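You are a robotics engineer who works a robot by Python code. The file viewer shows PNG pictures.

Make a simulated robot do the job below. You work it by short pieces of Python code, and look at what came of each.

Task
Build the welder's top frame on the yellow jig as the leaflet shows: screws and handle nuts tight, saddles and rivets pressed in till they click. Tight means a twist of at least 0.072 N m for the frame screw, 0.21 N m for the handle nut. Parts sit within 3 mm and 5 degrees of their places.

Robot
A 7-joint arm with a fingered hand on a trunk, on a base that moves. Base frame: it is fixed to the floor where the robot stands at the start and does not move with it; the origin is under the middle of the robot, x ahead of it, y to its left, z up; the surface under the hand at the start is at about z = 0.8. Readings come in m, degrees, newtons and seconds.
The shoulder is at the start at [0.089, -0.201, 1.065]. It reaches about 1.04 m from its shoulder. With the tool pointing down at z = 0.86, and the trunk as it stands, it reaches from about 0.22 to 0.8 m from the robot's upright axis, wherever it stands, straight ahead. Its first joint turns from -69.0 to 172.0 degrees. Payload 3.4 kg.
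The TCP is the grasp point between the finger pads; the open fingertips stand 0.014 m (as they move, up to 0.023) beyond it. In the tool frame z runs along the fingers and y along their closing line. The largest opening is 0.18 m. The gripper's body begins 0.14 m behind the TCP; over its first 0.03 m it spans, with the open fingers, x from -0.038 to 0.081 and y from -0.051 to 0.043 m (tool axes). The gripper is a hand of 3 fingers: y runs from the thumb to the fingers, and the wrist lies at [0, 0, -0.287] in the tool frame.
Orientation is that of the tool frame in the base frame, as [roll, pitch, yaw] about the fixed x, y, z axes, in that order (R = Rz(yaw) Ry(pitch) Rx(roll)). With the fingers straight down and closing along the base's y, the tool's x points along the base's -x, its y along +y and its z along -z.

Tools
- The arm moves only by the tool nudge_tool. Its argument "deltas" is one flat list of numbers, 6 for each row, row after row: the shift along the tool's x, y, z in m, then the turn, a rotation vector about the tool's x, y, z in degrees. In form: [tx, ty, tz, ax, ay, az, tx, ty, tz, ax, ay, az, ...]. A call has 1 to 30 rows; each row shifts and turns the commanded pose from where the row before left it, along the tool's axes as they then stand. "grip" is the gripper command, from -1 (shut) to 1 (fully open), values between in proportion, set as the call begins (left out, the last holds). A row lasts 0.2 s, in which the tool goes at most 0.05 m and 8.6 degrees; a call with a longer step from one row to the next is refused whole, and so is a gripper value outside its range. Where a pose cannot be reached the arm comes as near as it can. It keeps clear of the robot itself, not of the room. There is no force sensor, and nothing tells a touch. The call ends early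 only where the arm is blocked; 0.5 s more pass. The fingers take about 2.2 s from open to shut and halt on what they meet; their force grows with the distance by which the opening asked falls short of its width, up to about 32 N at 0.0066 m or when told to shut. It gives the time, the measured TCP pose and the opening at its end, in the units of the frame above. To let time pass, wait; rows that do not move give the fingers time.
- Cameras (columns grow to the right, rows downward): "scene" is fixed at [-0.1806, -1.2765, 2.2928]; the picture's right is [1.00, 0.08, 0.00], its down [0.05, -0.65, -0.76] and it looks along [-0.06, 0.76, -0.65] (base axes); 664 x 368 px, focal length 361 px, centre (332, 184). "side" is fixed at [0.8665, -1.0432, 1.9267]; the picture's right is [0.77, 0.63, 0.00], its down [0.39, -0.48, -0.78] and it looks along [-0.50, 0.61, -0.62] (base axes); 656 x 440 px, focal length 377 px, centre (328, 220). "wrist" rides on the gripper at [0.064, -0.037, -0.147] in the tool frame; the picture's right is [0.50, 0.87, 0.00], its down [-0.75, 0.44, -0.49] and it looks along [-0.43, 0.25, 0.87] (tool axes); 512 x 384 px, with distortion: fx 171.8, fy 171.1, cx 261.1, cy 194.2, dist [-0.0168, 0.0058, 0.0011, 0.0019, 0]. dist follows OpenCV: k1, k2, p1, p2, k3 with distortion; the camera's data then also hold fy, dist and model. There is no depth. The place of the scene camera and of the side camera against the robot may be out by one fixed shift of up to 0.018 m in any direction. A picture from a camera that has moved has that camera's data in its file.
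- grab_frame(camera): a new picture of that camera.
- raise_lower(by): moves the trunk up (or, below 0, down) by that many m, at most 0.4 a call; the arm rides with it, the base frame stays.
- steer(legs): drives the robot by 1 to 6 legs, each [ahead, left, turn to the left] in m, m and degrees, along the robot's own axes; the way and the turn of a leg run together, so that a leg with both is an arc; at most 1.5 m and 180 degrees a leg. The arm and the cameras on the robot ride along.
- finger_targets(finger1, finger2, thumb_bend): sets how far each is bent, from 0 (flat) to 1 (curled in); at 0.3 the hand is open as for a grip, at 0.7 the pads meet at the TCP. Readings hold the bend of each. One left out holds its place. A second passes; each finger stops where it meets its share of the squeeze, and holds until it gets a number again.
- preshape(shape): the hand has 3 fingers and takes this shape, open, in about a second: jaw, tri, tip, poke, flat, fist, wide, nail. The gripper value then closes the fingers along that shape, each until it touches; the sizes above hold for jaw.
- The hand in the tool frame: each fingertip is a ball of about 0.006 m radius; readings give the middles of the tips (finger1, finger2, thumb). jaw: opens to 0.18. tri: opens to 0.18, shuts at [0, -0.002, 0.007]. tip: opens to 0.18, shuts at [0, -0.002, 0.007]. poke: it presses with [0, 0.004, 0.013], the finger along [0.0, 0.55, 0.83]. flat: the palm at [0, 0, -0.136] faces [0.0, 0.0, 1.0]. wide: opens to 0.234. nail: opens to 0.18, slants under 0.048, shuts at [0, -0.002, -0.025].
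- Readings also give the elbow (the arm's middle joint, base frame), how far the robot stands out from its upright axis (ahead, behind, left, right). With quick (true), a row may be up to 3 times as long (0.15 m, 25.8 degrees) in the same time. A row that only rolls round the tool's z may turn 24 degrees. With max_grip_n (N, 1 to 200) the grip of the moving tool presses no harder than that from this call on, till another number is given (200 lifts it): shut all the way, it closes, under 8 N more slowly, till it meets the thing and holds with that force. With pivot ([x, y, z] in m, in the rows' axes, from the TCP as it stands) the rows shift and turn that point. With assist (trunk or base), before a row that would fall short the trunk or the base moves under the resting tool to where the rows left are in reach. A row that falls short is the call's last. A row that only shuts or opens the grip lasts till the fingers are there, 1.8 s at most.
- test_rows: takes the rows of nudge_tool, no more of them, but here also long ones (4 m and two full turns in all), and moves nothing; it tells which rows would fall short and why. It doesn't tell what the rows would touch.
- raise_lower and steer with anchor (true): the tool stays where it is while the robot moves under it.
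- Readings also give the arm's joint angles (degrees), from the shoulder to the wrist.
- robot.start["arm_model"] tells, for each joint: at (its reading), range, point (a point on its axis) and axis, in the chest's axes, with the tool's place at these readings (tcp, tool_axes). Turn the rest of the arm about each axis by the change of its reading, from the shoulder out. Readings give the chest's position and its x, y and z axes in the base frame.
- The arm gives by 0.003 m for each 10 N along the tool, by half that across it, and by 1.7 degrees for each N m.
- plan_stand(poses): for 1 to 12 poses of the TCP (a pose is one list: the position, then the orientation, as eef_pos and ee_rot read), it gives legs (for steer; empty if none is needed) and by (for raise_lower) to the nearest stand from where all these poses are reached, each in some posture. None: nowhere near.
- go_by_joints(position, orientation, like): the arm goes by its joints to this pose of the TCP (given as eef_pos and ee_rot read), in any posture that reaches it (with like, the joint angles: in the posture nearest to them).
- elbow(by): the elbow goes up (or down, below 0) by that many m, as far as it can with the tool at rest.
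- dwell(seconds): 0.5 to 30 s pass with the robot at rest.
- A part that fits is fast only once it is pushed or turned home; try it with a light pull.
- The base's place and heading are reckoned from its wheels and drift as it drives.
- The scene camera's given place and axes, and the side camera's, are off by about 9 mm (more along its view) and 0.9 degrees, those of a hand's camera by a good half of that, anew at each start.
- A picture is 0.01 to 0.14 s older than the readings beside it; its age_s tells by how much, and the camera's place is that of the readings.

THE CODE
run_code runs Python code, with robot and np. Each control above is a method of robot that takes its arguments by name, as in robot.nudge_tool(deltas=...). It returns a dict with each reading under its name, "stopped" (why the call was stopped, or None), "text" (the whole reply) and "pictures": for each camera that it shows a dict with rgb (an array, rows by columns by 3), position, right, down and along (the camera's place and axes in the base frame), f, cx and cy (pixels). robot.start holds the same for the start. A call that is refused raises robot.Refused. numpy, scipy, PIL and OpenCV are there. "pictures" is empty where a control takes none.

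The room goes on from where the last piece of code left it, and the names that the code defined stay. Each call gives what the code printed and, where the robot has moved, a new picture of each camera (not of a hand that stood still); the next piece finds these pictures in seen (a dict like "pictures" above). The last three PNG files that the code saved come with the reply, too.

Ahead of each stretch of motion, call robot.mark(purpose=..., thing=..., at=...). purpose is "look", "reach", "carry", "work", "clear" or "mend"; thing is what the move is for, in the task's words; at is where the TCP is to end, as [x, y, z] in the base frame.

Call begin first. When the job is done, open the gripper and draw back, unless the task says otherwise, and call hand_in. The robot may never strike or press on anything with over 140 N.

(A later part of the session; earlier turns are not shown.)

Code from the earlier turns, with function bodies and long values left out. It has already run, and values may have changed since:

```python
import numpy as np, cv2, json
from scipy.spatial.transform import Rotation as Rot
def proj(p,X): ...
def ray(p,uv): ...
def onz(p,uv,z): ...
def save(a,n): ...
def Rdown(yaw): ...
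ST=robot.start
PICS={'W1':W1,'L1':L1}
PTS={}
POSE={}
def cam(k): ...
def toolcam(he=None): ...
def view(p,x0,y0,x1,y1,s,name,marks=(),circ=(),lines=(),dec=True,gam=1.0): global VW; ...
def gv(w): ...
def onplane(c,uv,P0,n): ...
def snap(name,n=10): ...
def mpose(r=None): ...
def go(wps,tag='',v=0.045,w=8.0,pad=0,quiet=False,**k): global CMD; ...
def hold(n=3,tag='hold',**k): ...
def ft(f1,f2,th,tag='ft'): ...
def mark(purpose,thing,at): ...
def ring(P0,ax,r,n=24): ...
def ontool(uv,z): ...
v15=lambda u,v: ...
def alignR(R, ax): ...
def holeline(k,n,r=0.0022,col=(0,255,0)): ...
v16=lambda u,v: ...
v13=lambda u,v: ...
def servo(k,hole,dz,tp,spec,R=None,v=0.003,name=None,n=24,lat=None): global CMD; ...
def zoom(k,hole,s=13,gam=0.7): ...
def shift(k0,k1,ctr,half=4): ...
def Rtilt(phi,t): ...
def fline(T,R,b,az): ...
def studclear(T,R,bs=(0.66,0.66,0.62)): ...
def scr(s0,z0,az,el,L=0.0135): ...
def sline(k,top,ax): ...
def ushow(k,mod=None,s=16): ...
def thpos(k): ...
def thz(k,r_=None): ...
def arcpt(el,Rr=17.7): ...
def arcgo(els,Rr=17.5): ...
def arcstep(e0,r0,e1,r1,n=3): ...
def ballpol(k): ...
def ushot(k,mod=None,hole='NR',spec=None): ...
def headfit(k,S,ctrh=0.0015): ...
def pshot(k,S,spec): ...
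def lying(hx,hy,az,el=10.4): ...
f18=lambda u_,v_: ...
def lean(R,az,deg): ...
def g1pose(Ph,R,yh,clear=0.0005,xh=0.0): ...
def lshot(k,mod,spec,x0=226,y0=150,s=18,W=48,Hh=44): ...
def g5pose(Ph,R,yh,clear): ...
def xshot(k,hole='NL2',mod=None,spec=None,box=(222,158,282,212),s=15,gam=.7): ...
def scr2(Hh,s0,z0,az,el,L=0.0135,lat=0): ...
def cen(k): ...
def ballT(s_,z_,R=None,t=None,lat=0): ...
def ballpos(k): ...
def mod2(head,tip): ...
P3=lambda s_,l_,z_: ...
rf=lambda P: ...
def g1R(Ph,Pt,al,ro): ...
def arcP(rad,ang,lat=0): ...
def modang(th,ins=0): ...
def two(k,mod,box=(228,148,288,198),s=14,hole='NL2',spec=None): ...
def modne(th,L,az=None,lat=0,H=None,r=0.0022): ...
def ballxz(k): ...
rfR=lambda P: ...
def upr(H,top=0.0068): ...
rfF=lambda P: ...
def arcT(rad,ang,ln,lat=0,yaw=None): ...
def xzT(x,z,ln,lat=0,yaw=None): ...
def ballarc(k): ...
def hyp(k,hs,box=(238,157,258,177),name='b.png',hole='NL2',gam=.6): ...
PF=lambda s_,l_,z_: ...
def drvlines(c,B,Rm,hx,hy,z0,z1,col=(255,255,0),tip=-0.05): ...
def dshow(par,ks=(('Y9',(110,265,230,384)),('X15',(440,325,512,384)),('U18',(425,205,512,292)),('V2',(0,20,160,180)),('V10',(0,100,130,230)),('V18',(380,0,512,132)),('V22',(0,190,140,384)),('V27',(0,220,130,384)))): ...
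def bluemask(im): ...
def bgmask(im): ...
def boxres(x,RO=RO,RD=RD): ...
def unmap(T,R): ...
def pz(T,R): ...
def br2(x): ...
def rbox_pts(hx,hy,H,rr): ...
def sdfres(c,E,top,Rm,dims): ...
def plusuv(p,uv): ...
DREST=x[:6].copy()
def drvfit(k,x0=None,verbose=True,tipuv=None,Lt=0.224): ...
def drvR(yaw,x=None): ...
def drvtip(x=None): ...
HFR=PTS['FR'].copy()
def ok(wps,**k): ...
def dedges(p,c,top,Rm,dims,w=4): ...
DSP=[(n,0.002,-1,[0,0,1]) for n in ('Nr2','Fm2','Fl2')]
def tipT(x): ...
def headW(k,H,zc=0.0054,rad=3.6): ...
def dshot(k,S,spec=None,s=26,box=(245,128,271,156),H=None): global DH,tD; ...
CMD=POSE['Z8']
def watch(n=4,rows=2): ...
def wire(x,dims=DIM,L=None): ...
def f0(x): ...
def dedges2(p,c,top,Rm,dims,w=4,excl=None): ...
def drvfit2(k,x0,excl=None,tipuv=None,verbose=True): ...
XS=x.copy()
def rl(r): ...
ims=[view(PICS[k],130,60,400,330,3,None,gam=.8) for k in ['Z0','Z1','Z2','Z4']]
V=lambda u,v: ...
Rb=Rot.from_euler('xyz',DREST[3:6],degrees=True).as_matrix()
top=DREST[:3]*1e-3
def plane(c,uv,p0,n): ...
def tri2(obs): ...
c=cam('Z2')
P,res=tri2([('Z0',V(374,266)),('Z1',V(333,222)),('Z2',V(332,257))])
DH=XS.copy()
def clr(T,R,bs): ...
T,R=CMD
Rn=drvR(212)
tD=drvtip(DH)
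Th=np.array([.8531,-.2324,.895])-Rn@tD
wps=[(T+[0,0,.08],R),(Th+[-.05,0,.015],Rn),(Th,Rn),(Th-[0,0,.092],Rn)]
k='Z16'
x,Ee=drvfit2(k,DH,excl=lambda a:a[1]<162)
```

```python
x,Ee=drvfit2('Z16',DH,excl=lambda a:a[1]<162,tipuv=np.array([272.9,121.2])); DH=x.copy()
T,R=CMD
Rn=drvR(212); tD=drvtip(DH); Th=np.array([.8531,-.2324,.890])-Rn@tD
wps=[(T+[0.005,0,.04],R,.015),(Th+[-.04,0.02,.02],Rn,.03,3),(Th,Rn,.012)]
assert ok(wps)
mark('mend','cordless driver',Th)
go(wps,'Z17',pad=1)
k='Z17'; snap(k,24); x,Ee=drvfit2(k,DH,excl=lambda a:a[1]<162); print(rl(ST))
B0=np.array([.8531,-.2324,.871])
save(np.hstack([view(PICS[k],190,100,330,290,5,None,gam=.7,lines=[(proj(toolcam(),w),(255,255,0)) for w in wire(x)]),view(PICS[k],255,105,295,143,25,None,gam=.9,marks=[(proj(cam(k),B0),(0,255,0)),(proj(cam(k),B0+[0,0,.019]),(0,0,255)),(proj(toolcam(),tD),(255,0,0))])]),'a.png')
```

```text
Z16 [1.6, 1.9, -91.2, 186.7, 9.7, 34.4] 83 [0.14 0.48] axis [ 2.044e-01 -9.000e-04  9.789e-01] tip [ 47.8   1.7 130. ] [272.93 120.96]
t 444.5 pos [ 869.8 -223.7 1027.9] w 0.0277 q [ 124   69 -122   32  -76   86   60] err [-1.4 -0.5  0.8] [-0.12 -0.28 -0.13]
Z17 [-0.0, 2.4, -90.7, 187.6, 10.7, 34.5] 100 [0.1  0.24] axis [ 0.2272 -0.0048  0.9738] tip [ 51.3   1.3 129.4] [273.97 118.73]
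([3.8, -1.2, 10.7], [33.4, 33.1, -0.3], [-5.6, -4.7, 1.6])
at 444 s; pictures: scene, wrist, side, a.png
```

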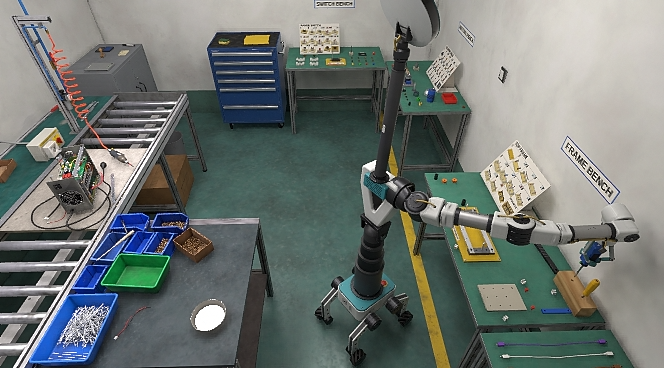

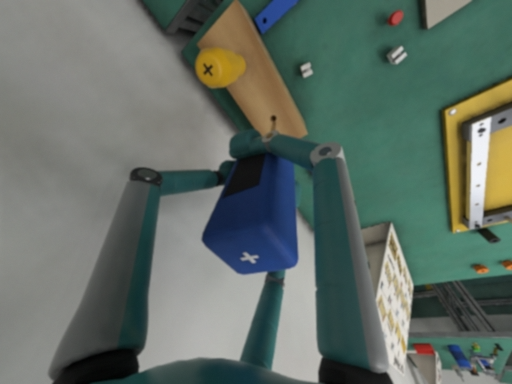

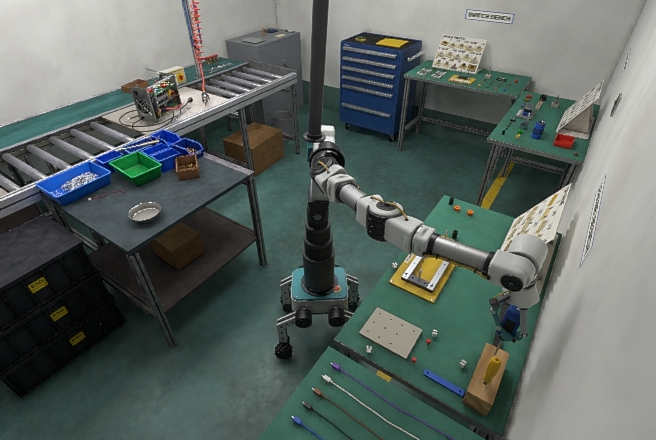

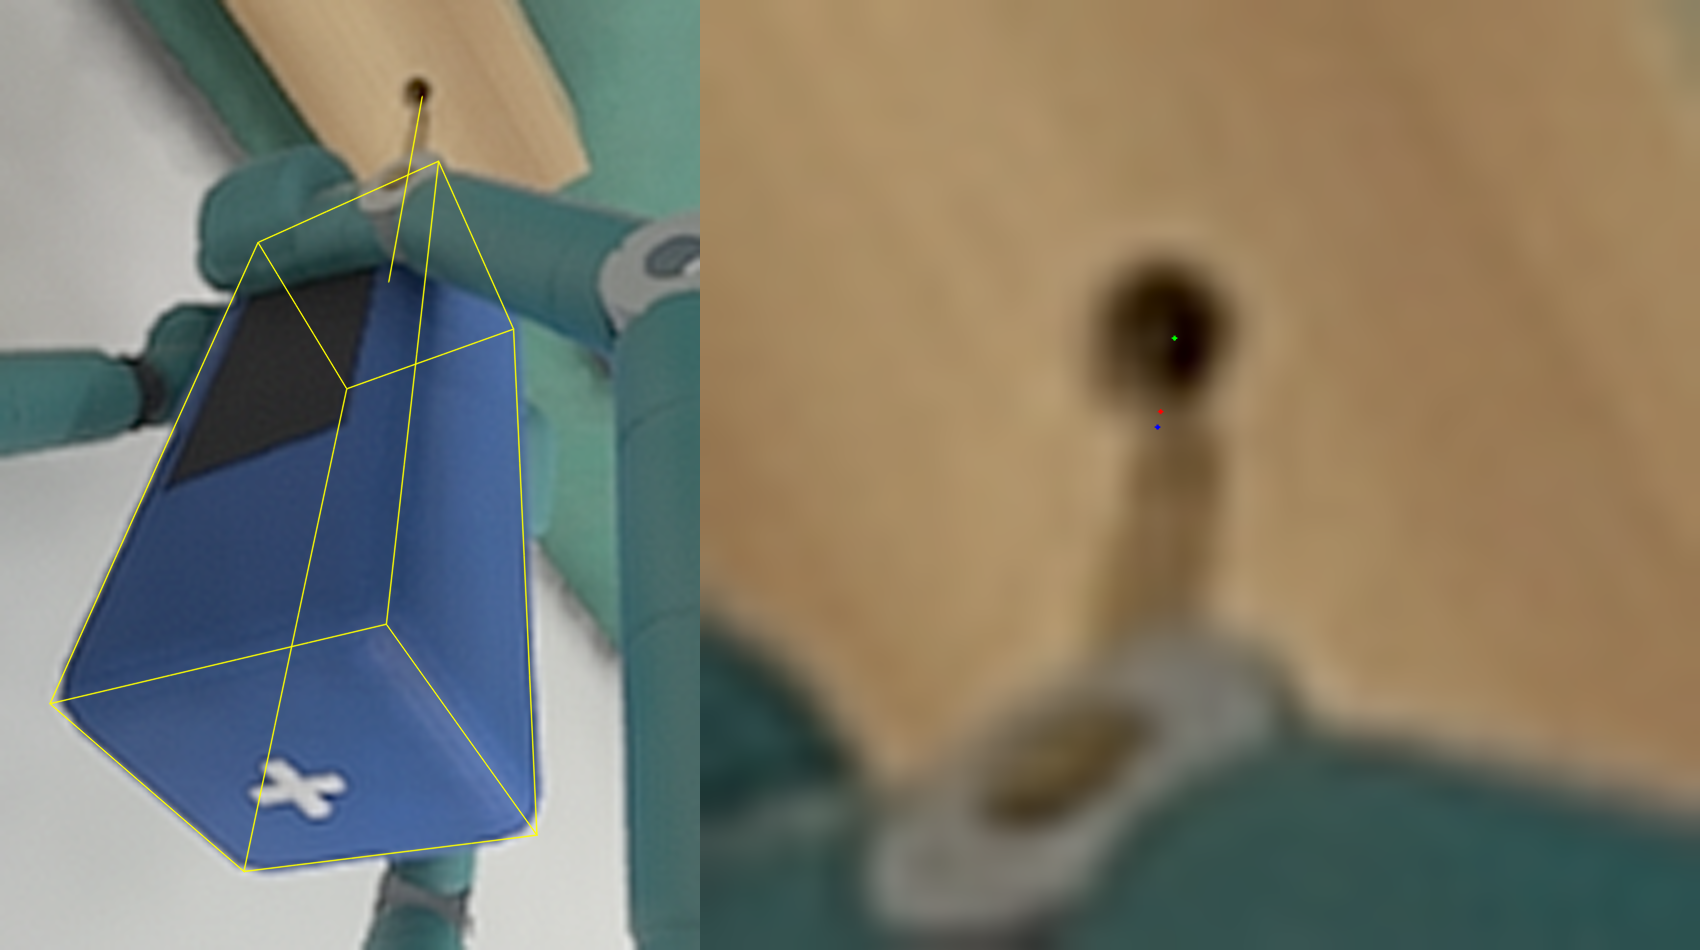

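```python
k='Z17'; c=cam(k); V=lambda u,v:np.array([255+(u-700+.5)/25-.5,105+(v+.5)/25-.5])
Hh=onz(c,V(1165,332),.871); x,Ee=drvfit2(k,DH,excl=lambda a:a[1]<162,tipuv=V(1181,405)); DH=x.copy(); tD=drvtip(DH)
T,R=mpose(); tp=T+R@tD; print(np.round(Hh*1e3,1),np.round(tp*1e3,1))
Rn=drvR(212); d=np.r_[(Hh-tp)[:2],0]
Tn=CMD[0]+CMD[1]@tD+d+[0,0,-.016]-Rn@tD
mark('mend','cordless driver',Tn-[0,0,.07])
go([(Tn,Rn)],'Z18',v=.006,pad=1)
k='Z18'; snap(k,24); T,R=mpose(); print(np.round((T+R@tD)*1e3,1))
save(view(PICS[k],255,105,295,143,25,None,gam=.9,marks=[(proj(cam(k),Hh),(0,255,0)),(proj(toolcam(),tD),(255,0,0))]),'a.png')
```

```text
Z17 [0.1, 2.3, -90.7, 186.9, 10.4, 34.1] 99 [0.09 0.27] axis [2.162e-01 6.000e-04 9.764e-01] tip [ 49.    2.4 130. ] [273.75 120.5 ]
[ 853.5 -233.   871. ] [ 851.  -233.1  890.5]
t 445.9 pos [ 870.6 -223.2 1012.9] w 0.0277 q [ 122   70 -121   34  -76   84   61] err [-1.6  0.6  1.6] [-0.28 -0.04 -0.04]
[ 852.7 -232.3  875.4]
at 446 s; pictures: scene, wrist, side, a.png
```

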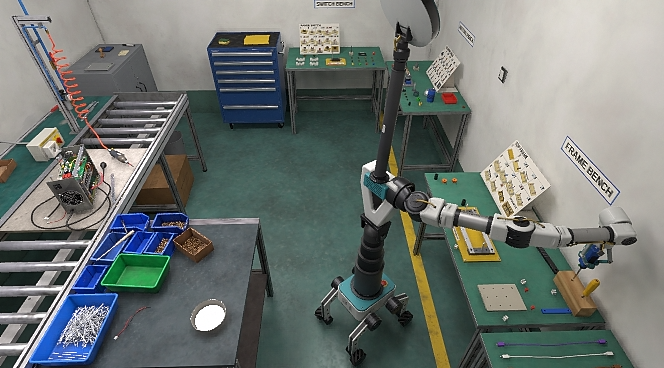

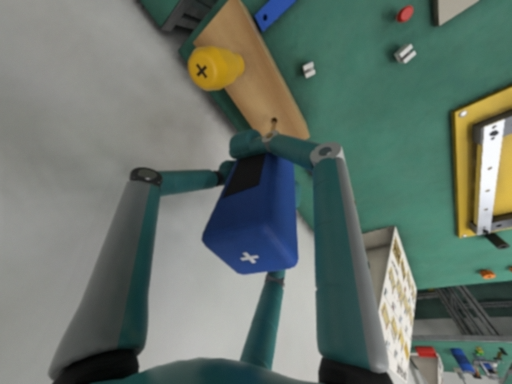

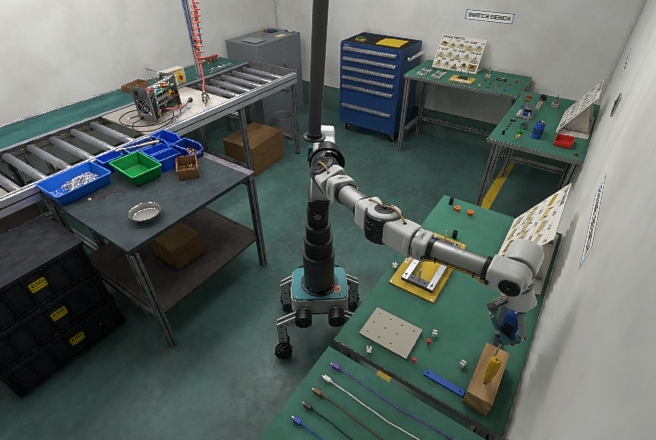

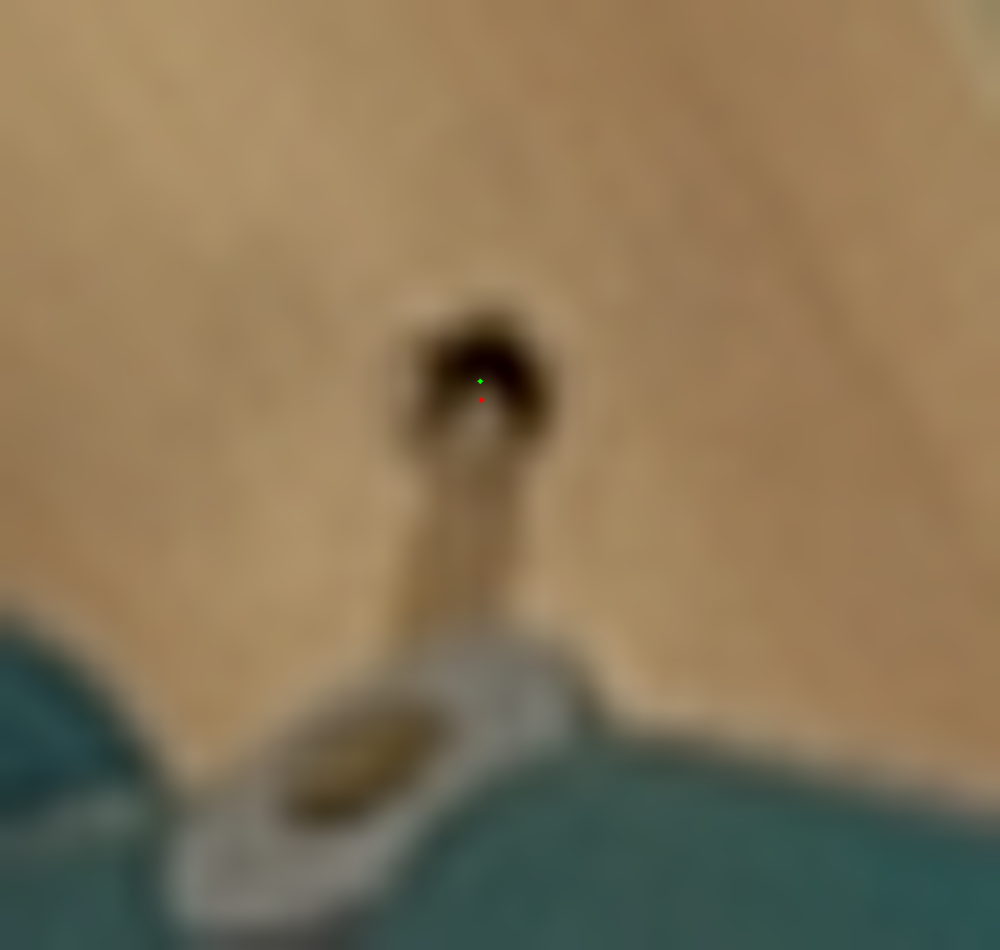

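```python
T,R=CMD
go([(T+[0.0005,-0.0003,-.016],R)],'d',v=.005)
e=(mpose()[0]-CMD[0])[2]
if e<.003 and abs(ST['gripper_width']-.0277)<.002:
    go([(T+[0.0005,-0.0003,-.062],R,.012),(T+[0.0005,-0.0003,-.073],R,.004)],'d2',pad=1)
k='Z19'; snap(k,16); x,Ee=drvfit2(k,DH,excl=lambda a:a[1]<162); T,R=mpose(); print(rl(ST))
def dworld(x,T,R):
    Rm=R@Rot.from_euler('xyz',x[3:6],degrees=True).as_matrix(); return np.r_[(T+R@(x[:3]*1e-3))*1e3,Rot.from_matrix(Rm).as_euler('xyz',degrees=True)]
print(np.round(dworld(x,T,R),1),DREST.round(1))
```

```text
t 447.4 pos [ 870.9 -225.2  997.7] w 0.0277 q [ 120   71 -121   34  -75   82   61] err [-1.8 -1.1  2.4] [-0.28 -0.04 -0.04]
t 449.2 pos [ 870.7 -223.4  941.3] w 0.0276 q [ 113   73 -120   37  -72   76   62] err [-2.   0.6  3. ] [ 0.2  -0.44 -0.  ]
Z19 [0.1, 3.0, -90.9, 187.6, 10.9, 33.5] 89 [0.09 0.25] axis [ 0.2289 -0.0065  0.9734] tip [ 51.8   1.6 129.1] [274.32 118.51]
([2.6, 0.6, 10.5], [33.8, 33.4, 0.2], [-7.3, -4.8, 1.2])
[ 8.5160e+02 -2.3160e+02  1.0298e+03  5.0000e-01  0.0000e+00  1.7920e+02] [ 8.5250e+02 -2.3210e+02  1.0271e+03  0.0000e+00 -2.0000e-01  5.8000e+00]
at 449 s; pictures: scene, wrist, side
```

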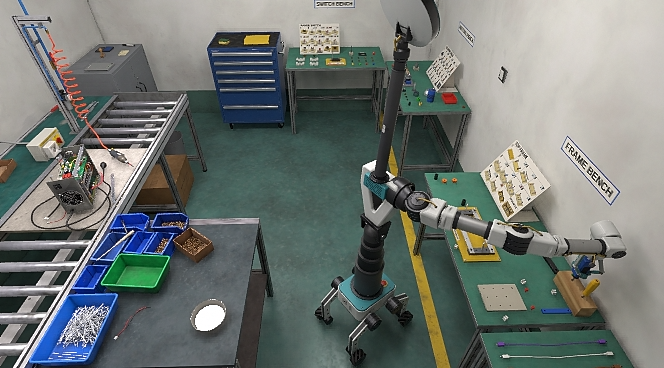

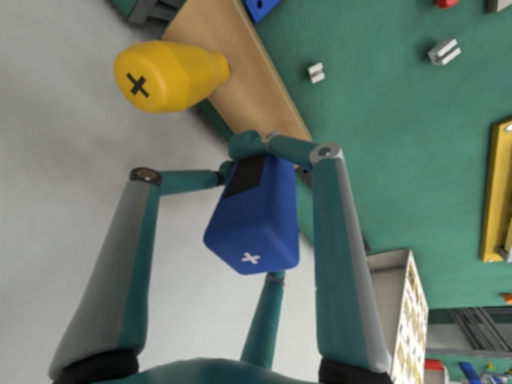

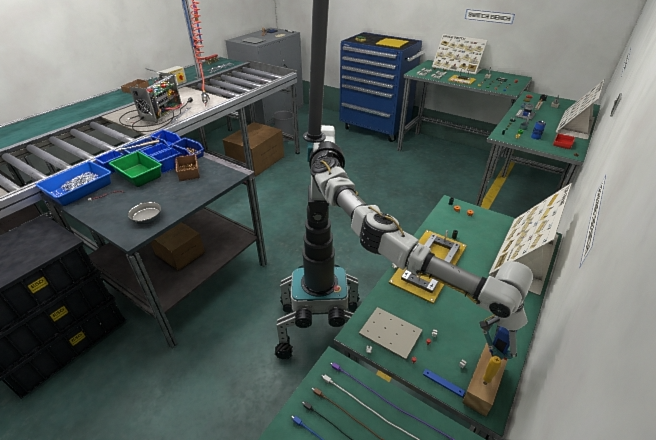

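```python
mark('mend','cordless driver',CMD[0])
ft(0.48,0.62,0.585); print(rl(ST))
k='Z20'; snap(k,16); print(rl(PICS[k]['st']) if 'st' in PICS[k] else '')
save(view(PICS[k],130,60,400,330,4,None,gam=.8),'a.png')
```

```text
t 451.3 None w 0.063 bend [0.48, 0.62, 0.58] tips [[48.9, 28.2, 7.1], [-21.1, 12.2, 6.8], [0.7, -33.1, 6.4]] err [ 1.  -0.5  2.5]
([56.4, 24.4, 33.1], [0.0, 0.0, -0.7], [7.1, 6.8, 6.4])
Traceback (most recent call last):
  File "code293", line 3, in <module>
    k='Z20'; snap(k,16); print(rl(PICS[k]['st']) if 'st' in PICS[k] else '')
                               ~~^^^^^^^^^^^^^^^
  File "code286", line 2, in rl
    t=np.array(r['fingertips'])*1e3; d=np.array([[.866,.5],[-.866,.5],[0,-1]]); l=np.array([[.5,-.866],[.5,.866],[-1,0]])
               ~^^^^^^^^^^^^^^
KeyError: 'fingertips'
at 451 s; pictures: scene, wrist, side
```

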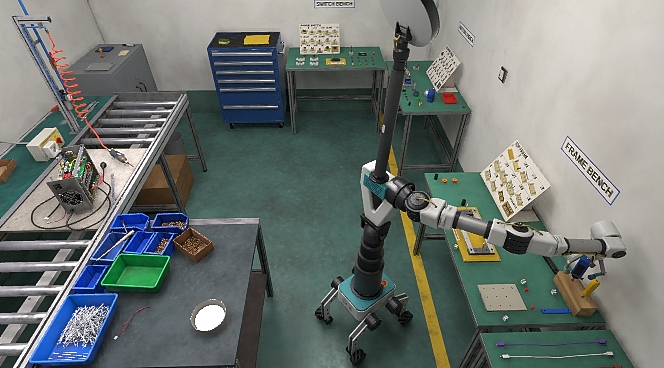

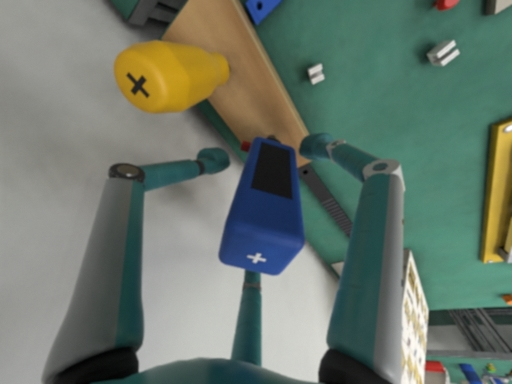

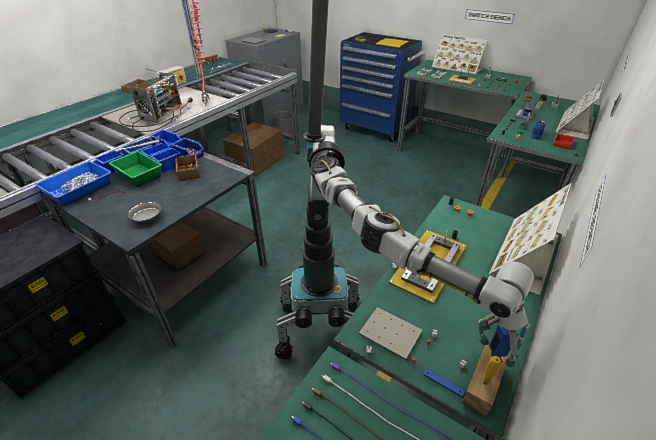

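```python
k='Z20'; T,R=mpose(); print(PICS[k]['st'].keys())
best=None
def toTool(W,T,R):
    Rm=R.T@Rot.from_euler('xyz',W[3:6],degrees=True).as_matrix(); return np.r_[R.T@(W[:3]*1e-3-T)*1e3,Rot.from_matrix(Rm).as_euler('xyz',degrees=True)]
x0=toTool(np.r_[852.5,-232.1,1027.1,0,0,152.],T,R)
x,Ee=drvfit2(k,x0); x,Ee=drvfit2(k,x); W=dworld(x,T,R); print(np.round(W,1).tolist())
save(np.hstack([view(PICS[k],190,110,330,290,5,None,gam=.7,lines=[(proj(toolcam(),w),(255,255,0)) for w in wire(x)],marks=[(e,(255,0,0)) for e in Ee]),view(PICS[k],230,125,290,185,15,None,gam=.7)]),'a.png')
```

```text
dict_keys(['stopped', 'text', 'taken', 'pictures'])
Z20 [-1.1, 7.0, -88.1, -167.1, 1.8, 76.9] 143 [0.07 0.17] axis [ 0.2238 -0.0198  0.9744] tip [ 49.4   2.5 132.2] [273.89 120.11]
Z20 [-1.1, 7.0, -88.1, -167.1, 1.8, 76.9] 142 [0.07 0.17] axis [ 0.2238 -0.0199  0.9744] tip [ 49.4   2.5 132.1] [273.89 120.1 ]
[854.7, -228.0, 1027.0, 0.7, 1.1, 135.2]
at 451 s; pictures: a.png
```

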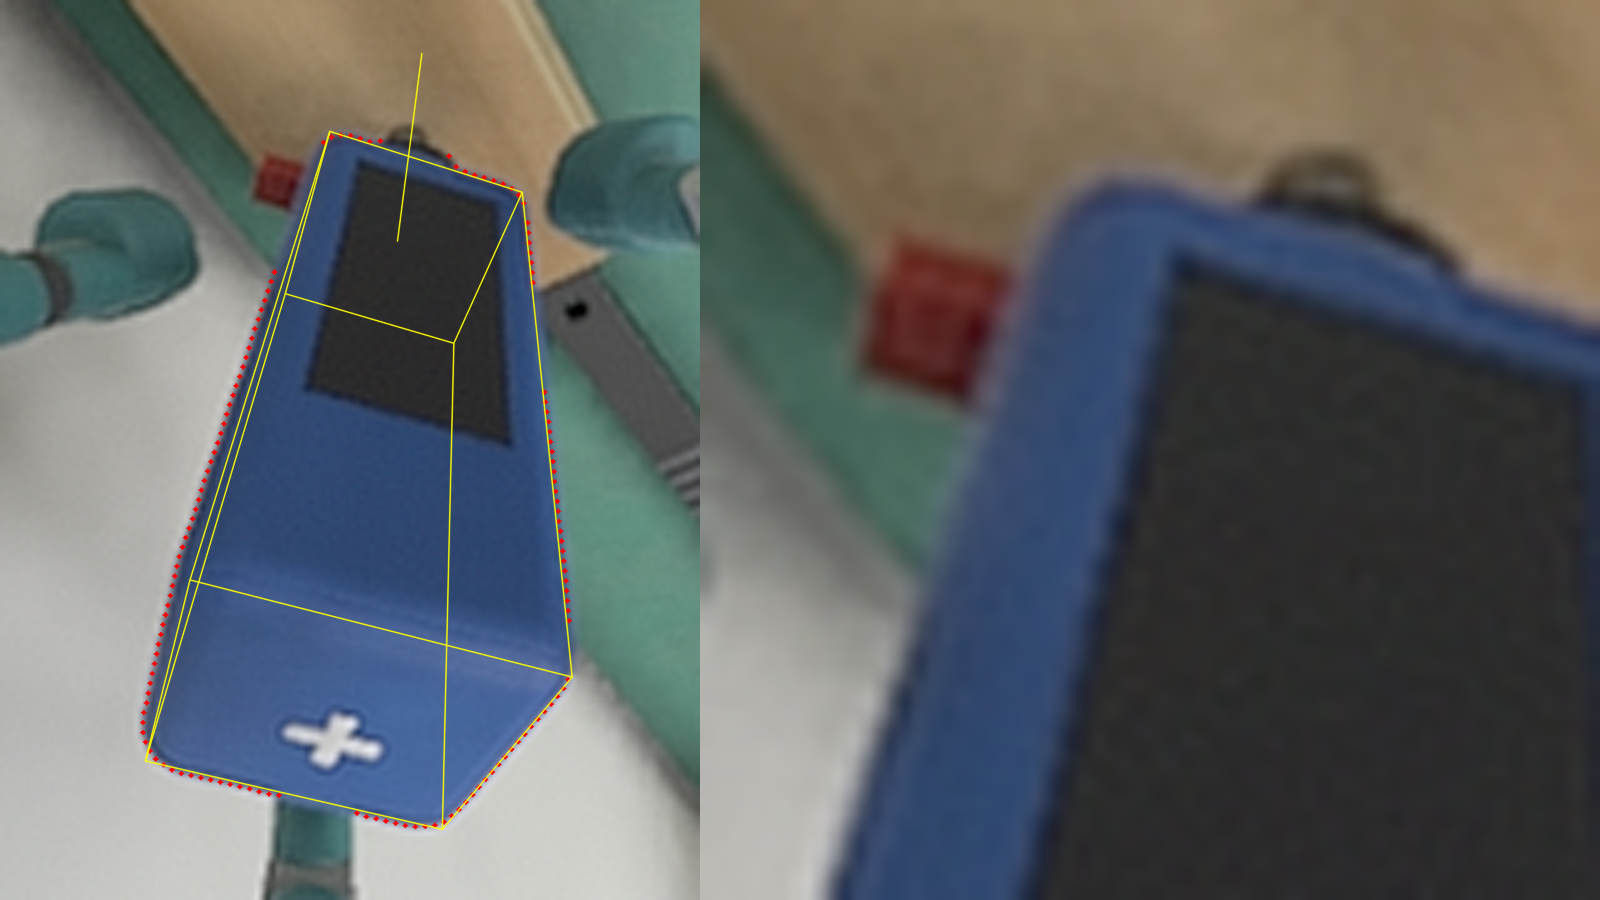

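```python
k='Z20'; Rb=Rot.from_euler('xyz',W[3:6],degrees=True).as_matrix(); top=W[:3]*1e-3
uv=np.array([230+(875-700+.5)/15-.5,125+(305+.5)/15-.5]); P=onplane(cam(k),uv,top+Rb[:,2]*-.1205,Rb[:,2]); print('slider end',np.round(Rb.T@(P-top)*1e3,1))
def alignR(yaw,down):
    R=Rdown(yaw); ax=np.cross([0,0,-1.],down); s=np.linalg.norm(ax); return Rot.from_rotvec(ax/s*np.arcsin(s)).as_matrix()@R
Rg=alignR(225.2,-Rb[:,2]); Tg=top-Rb[:,2]*.084+Rg[:,1]*.0035
e=mpose()[0]-CMD[0]
print(np.round(Tg*1e3,1),clr(Tg,Rg,(.5,)*3),Rg[:,1]@Rb[:,0])
wps=[CMD,(Tg-e*[0,0,1],Rg,.008,4)]
assert ok(wps[1:])
mark('mend','cordless driver',Tg)
go(wps,'Z21',grip=gv(.092),max_grip_n=32,pad=1)
k='Z21'; snap(k,16); T,R=mpose(); x,Ee=drvfit2(k,toTool(W,T,R)); x,Ee=drvfit2(k,x); W2=dworld(x,T,R); print(np.round(W2,1).tolist(),rl(ST))
Rm=Rot.from_euler('xyz',x[3:6],degrees=True).as_matrix(); print('centre at tips',x[:3]-Rm[:,2]*(7-x[2]))
save(view(PICS[k],170,110,340,300,5,None,gam=.7,lines=[(proj(toolcam(),w),(255,255,0)) for w in wire(x)],marks=[(e,(255,0,0)) for e in Ee]),'a.png')
```

```text
slider end [ -30.6   -1.1 -120.5]
[ 852.6 -227.5  943. ] (array([ 72.2, 114.3,  31.3]), array([112.3,  48.9,  27.4,  87.8])) 0.9999996369524538
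t 453.8 pos [ 852.9 -229.7  941.9] w 0.0925 q [ 107   61 -122   19  -70   89   43] err [ 0.3 -2.2  1.5] [-0.15 -0.02 -0.27]
Z21 [-3.0, -5.3, -84.1, 180.9, 0.9, 90.4] 98 [0.06 0.19] axis [0.0147 0.0162 0.9998] tip [  0.3  -1.6 141.8] [256.07 145.29]
Z21 [-3.0, -5.2, -84.2, 180.8, 0.9, 90.4] 97 [0.08 0.17] axis [0.0144 0.016  0.9998] tip [  0.3  -1.6 141.8] [256.05 145.29]
[858.3, -229.2, 1026.2, 1.7, 0.3, 134.5] ([52.2, 52.0, 52.5], [0.2, -0.3, -0.6], [6.7, 8.4, 6.4])
centre at tips [-1.65396931 -3.78821481  6.978891  ]
at 454 s; pictures: scene, wrist, side, a.png
```

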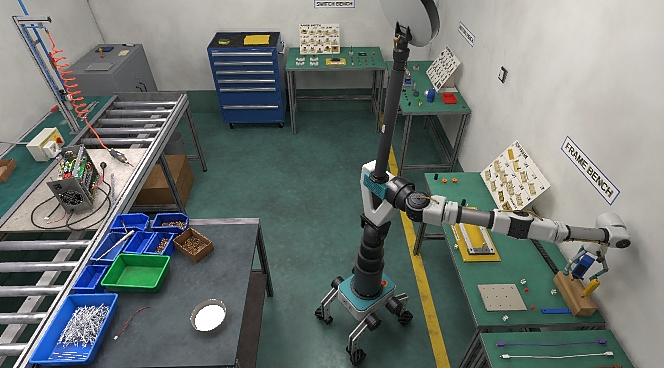

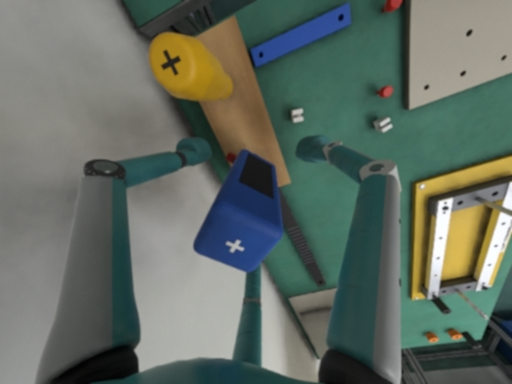

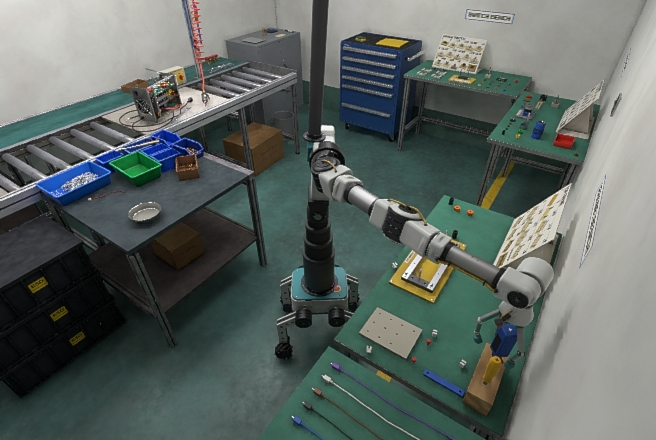

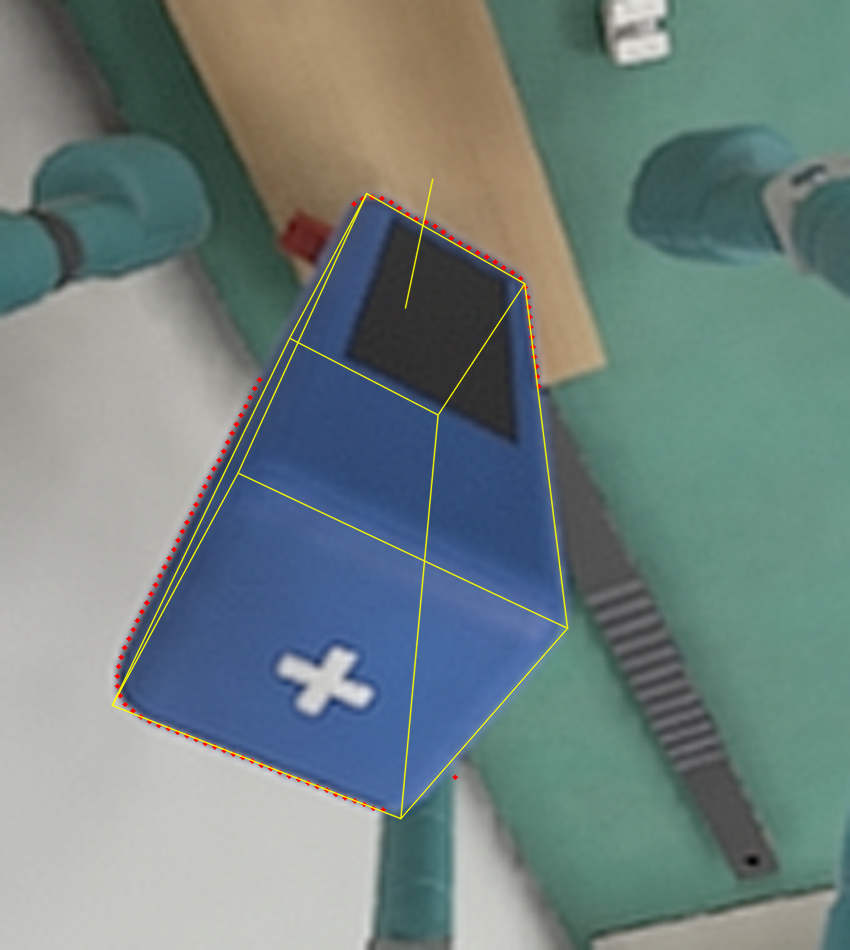

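```python
T,R=CMD
go([(T+R@[-.0014,0,0],R)],'c',grip=gv(.0425),max_grip_n=200,pad=6)
print(rl(ST),ST['bend'])
hold(2); print(rl(ST),ST['bend'])
k='Z22'; snap(k,16); T,R=mpose(); x,Ee=drvfit2(k,x,excl=lambda a:a[1]<180); x,Ee=drvfit2(k,x,excl=lambda a:a[1]<180); print(np.round(dworld(x,T,R),1).tolist())
Rm=Rot.from_euler('xyz',x[3:6],degrees=True).as_matrix(); print('centre at tips',x[:3]-Rm[:,2]*(7-x[2]))
save(view(PICS[k],170,110,340,300,5,None,gam=.7,lines=[(proj(toolcam(),w),(255,255,0)) for w in wire(x)],marks=[(e,(255,0,0)) for e in Ee]),'a.png')
```

```text
t 455.7 pos [ 855.3 -227.5  941.6] w 0.0471 q [ 107   61 -122   18  -70   89   43] err [ 1.7 -1.   1.1] [ 0.06 -0.09 -0.28]
([28.7, 27.7, 26.1], [0.2, -0.5, -0.3], [6.9, 5.6, 4.8]) [0.61, 0.61, 0.6]
t 456.2 w 0.0471 tips [[24.9, 14.2, 6.9], [-24.3, 13.4, 5.6], [0.3, -26.1, 4.8]] err [ 1.7 -1.   1.1]
([28.7, 27.7, 26.1], [0.2, -0.5, -0.3], [6.9, 5.6, 4.8]) [0.61, 0.61, 0.6]
Z22 [-0.7, -1.3, -84.9, 180.7, -0.1, 90.3] 72 [0.05 0.22] axis [ 0.0128 -0.0018  0.9999] tip [  2.2  -1.7 141. ] [256.52 144.39]
Z22 [-0.7, -1.3, -85.0, 180.7, -0.1, 90.3] 72 [0.06 0.22] axis [ 0.0128 -0.0018  0.9999] tip [  2.2  -1.7 141. ] [256.53 144.37]
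[856.1, -226.0, 1026.5, 1.4, 1.3, 134.7]
centre at tips [ 0.47810333 -1.49397928  6.99230943]
at 456 s; pictures: scene, wrist, side, a.png
```

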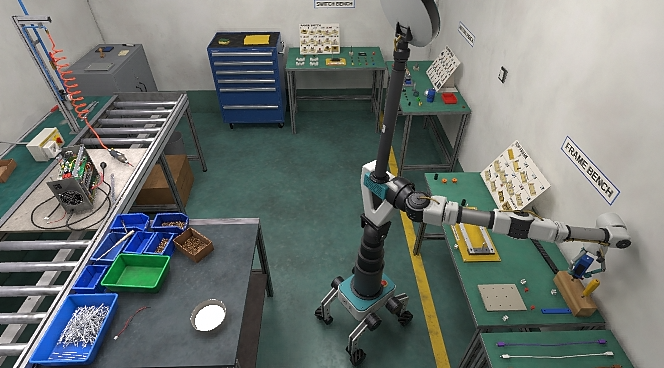

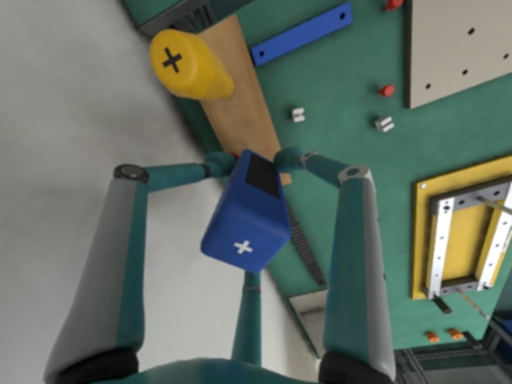

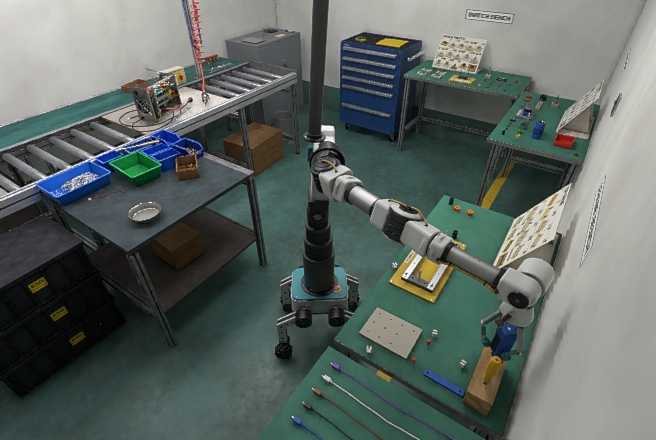

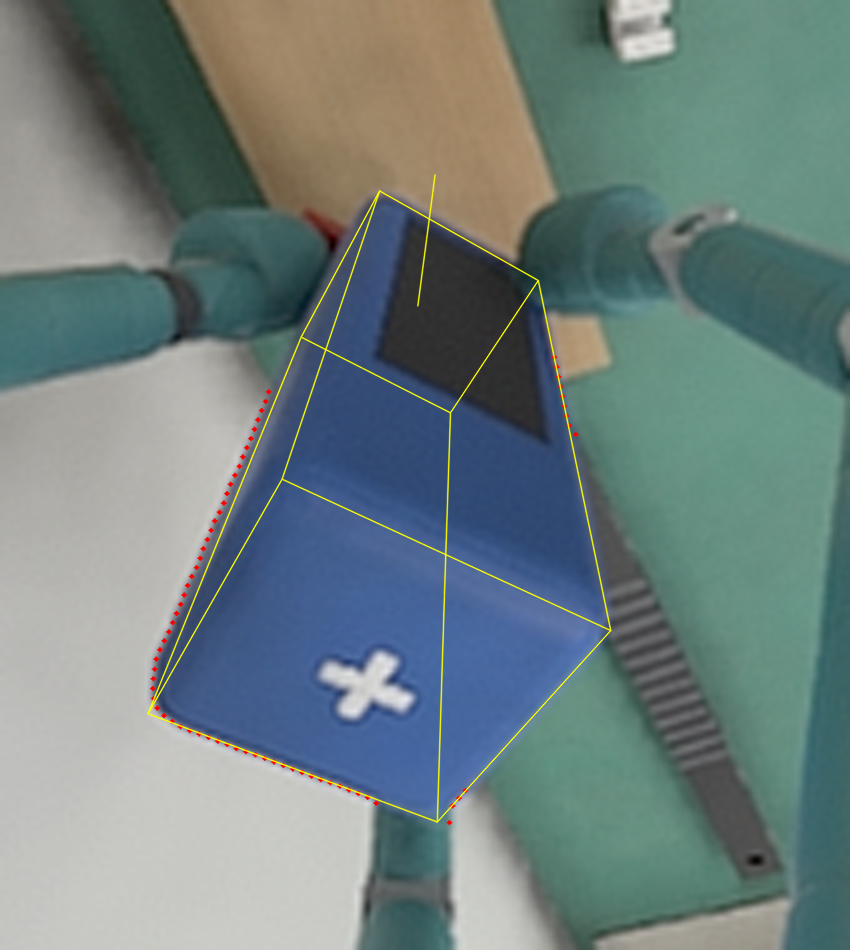

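```python
DH=x.copy(); EXC=lambda a:(153<a[1]<182) or (a[1]>266 and 243<a[0]<263)
def drvfit(k,x0=None,verbose=True,tipuv=None,Lt=None): return drvfit2(k,DH if x0 is None else x0,excl=EXC,tipuv=tipuv,verbose=verbose)[0]
T,R=CMD; up=(R@Rot.from_euler('xyz',DH[3:6],degrees=True).as_matrix())[:,2]
Rs=drvR(220); tD=drvtip(DH)
SFR=HFR+[0.0002,-0.0002,.0025]
Tt=SFR+[0,0,.025]-Rs@tD
T1=T+up*.085
wps=[(T+up*.02,R,.007),(T1,R,.015),(T1+[-.04,.025,.012],R,.025),(Tt+[.04,-.02,.03],Rs,.04),(Tt,Rs,.02)]
assert ok(wps)
for nm in ['FL2','NL2','NR2']:
    print(nm,ok([(PTS[nm]+[0,0,.08]-Rs@tD,Rs),(PTS[nm]+[0,0,-.008]-Rs@tD,Rs)]))
mark('carry','cordless driver',Tt)
go(wps[:2],'Z23'); print(rl(ST))
assert abs(ST['gripper_width']-.047)<.003
go(wps[2:],'Z24',pad=1); print(rl(ST))
DSP=[('Nr2',2.5,-1),('Fm2',2.5,-1),('Fl2',2.5,-1)] if False else DSP
print(DSP)
dshot('Z24',SFR,box=(243,125,269,155),s=26)
```

```text
FL2 True
NL2 True
NR2 True
t 459.6 pos [ 853.9 -224.6 1027.2] w 0.0455 q [ 112   54 -131    4  -65   98   36] err [ 0.  -0.9  1.8] [-0.08  0.05 -0.18]
([29.5, 27.9, 24.5], [-1.7, 1.0, -0.1], [5.5, 7.3, 5.8])
t 463.7 pos [ 553.7  -44.  1000.1] w 0.0441 q [ 135   83 -121  105  -83   97  114] err [-1.1  0.8  1.2] [ 0.14 -0.19  0.02]
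([28.5, 29.3, 26.4], [-1.6, 1.6, -0.6], [7.1, 7.5, 6.6])
[('Nr2', 0.002, -1, [0, 0, 1]), ('Fm2', 0.002, -1, [0, 0, 1]), ('Fl2', 0.002, -1, [0, 0, 1])]
Z24 t 463.7 w 0.0441 tip-head [-5.3  8.2 23.8] pose-cmd [-1.1  0.9  0.4] DH [-1.1, -3.7, -83.1, 180.7, 2.4, 91.0] lean [ 1.3 -2.1] n 2
at 464 s; pictures: scene, wrist, side, a.png
```

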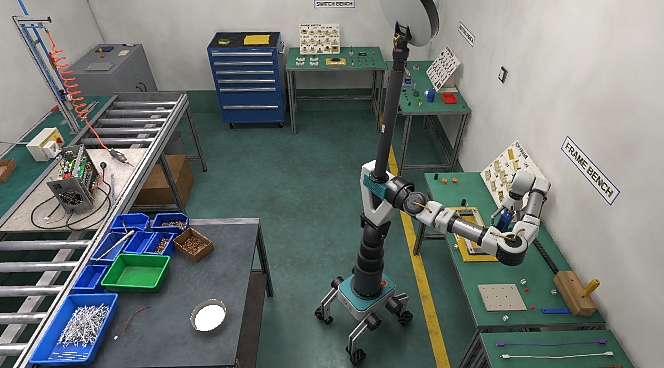

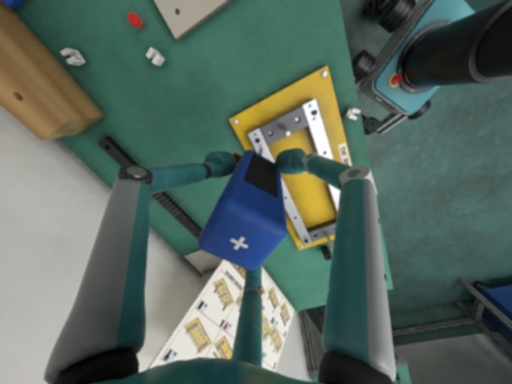

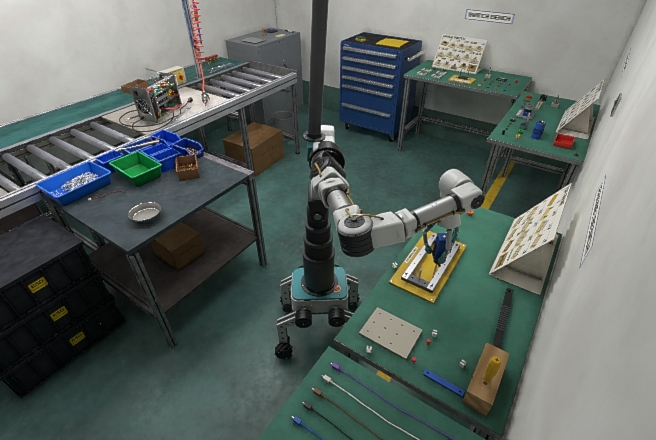

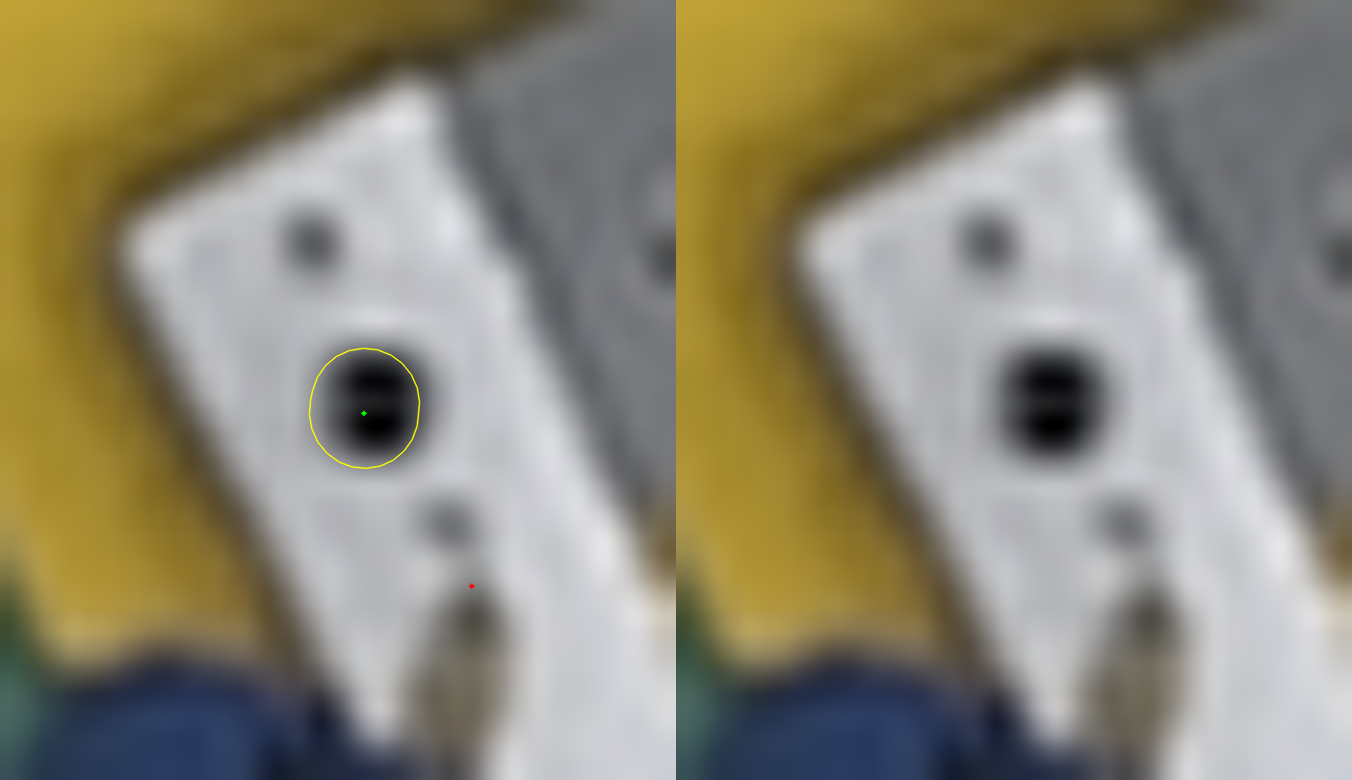

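```python
mark('carry','cordless driver',CMD[0])
hold(3,grip=gv(.038)); print(rl(ST),ST['bend'])
hold(2); print(rl(ST),ST['bend'])
dshot('Z25',SFR,box=(243,125,269,155),s=26)
print(headW('Z25',HFR,zc=.0015,rad=3.0))
```

```text
t 464.5 w 0.0437 tips [[23.9, 16.6, 6.8], [-24.1, 15.8, 7.1], [-0.3, -21.3, 5.1]] err [-1.2  0.9  1.2]
([29.0, 28.8, 21.3], [-2.4, 1.6, 0.3], [6.8, 7.1, 5.1]) [0.6, 0.6, 0.61]
t 465.0 w 0.0437 tips [[23.9, 15.5, 6.1], [-24.1, 15.8, 7.1], [-0.3, -21.3, 5.1]] err [-1.2  0.9  1.2]
([28.4, 28.8, 21.3], [-1.5, 1.6, 0.3], [6.1, 7.1, 5.1]) [0.6, 0.6, 0.61]
Z25 t 465.0 w 0.0437 tip-head [-2.9  5.2 24.3] pose-cmd [-1.5  1.2  0.5] DH [-1.4, 3.6, -83.8, 180.7, -0.5, 90.3] lean [-0.5  0.2] n 2
(array([ 0.55436786, -0.04601588,  0.83176838]), array([256.98961223, 140.0549231 ]))
at 465 s; pictures: scene, wrist, side, a.png
```

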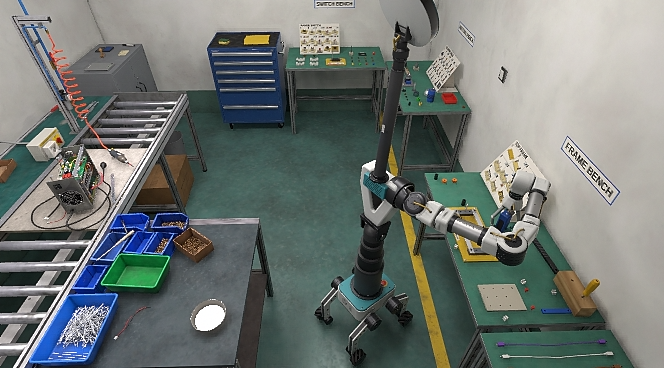

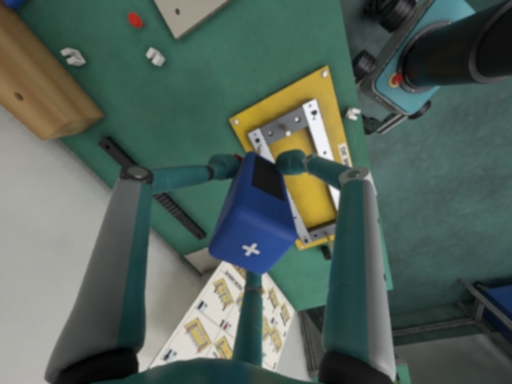

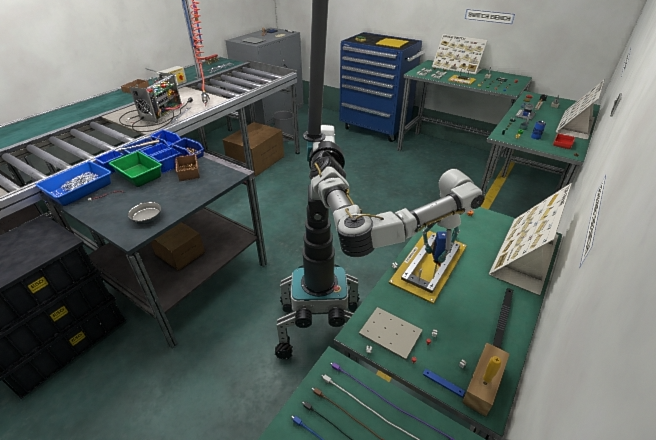

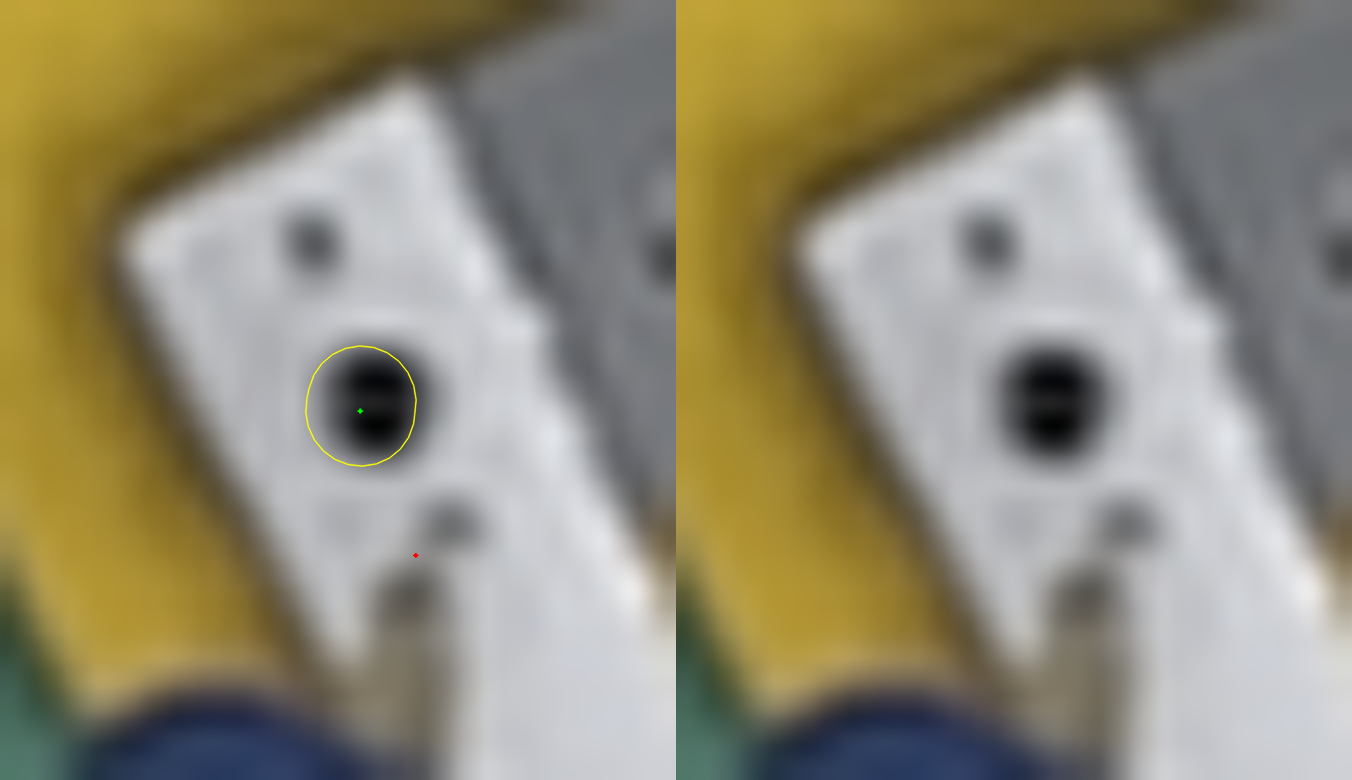

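```python
def aim(k,S,dz,yaw=220,v=.008,pad=1,tag='aim'):
    """move so that the bit tip is dz over S, driver upright; uses pose of picture k"""
    global CMD
    T,R=POSE[k]; dR=CMD[1]@R.T; dT=CMD[0]-T
    Rn=drvR(yaw); Tn=S+[0,0,dz]-Rn@tD
    return go([(Tn+dT*[1,1,1]*0.7,Rn)],tag,v=v,pad=pad)
S=np.r_[headW('Z25',HFR,zc=.0015,rad=3.0)[0][:2],.8326]; SFR=S
mark('reach','frame screw',S-drvR(220)@tD)
aim('Z25',S,.004)
dshot('Z26',S,box=(243,128,269,155),s=26); print(rl(ST))
```

```text
t 466.1 pos [556.  -48.1 978.9] w 0.0434 q [ 133   84 -122  106  -85   96  113] err [-1.5  1.8  0.5] [-0.26 -0.42  0.11]
Z26 t 466.1 w 0.0434 tip-head [0.1 0.1 4.3] pose-cmd [-1.6  1.5  0.7] DH [-1.4, 3.4, -83.8, 180.8, -0.3, 90.6] lean [-0.3  0.2] n 0
([28.4, 28.8, 21.3], [-1.5, 1.6, 0.3], [6.1, 7.1, 5.1])
at 466 s; pictures: scene, wrist, side, a.png
```

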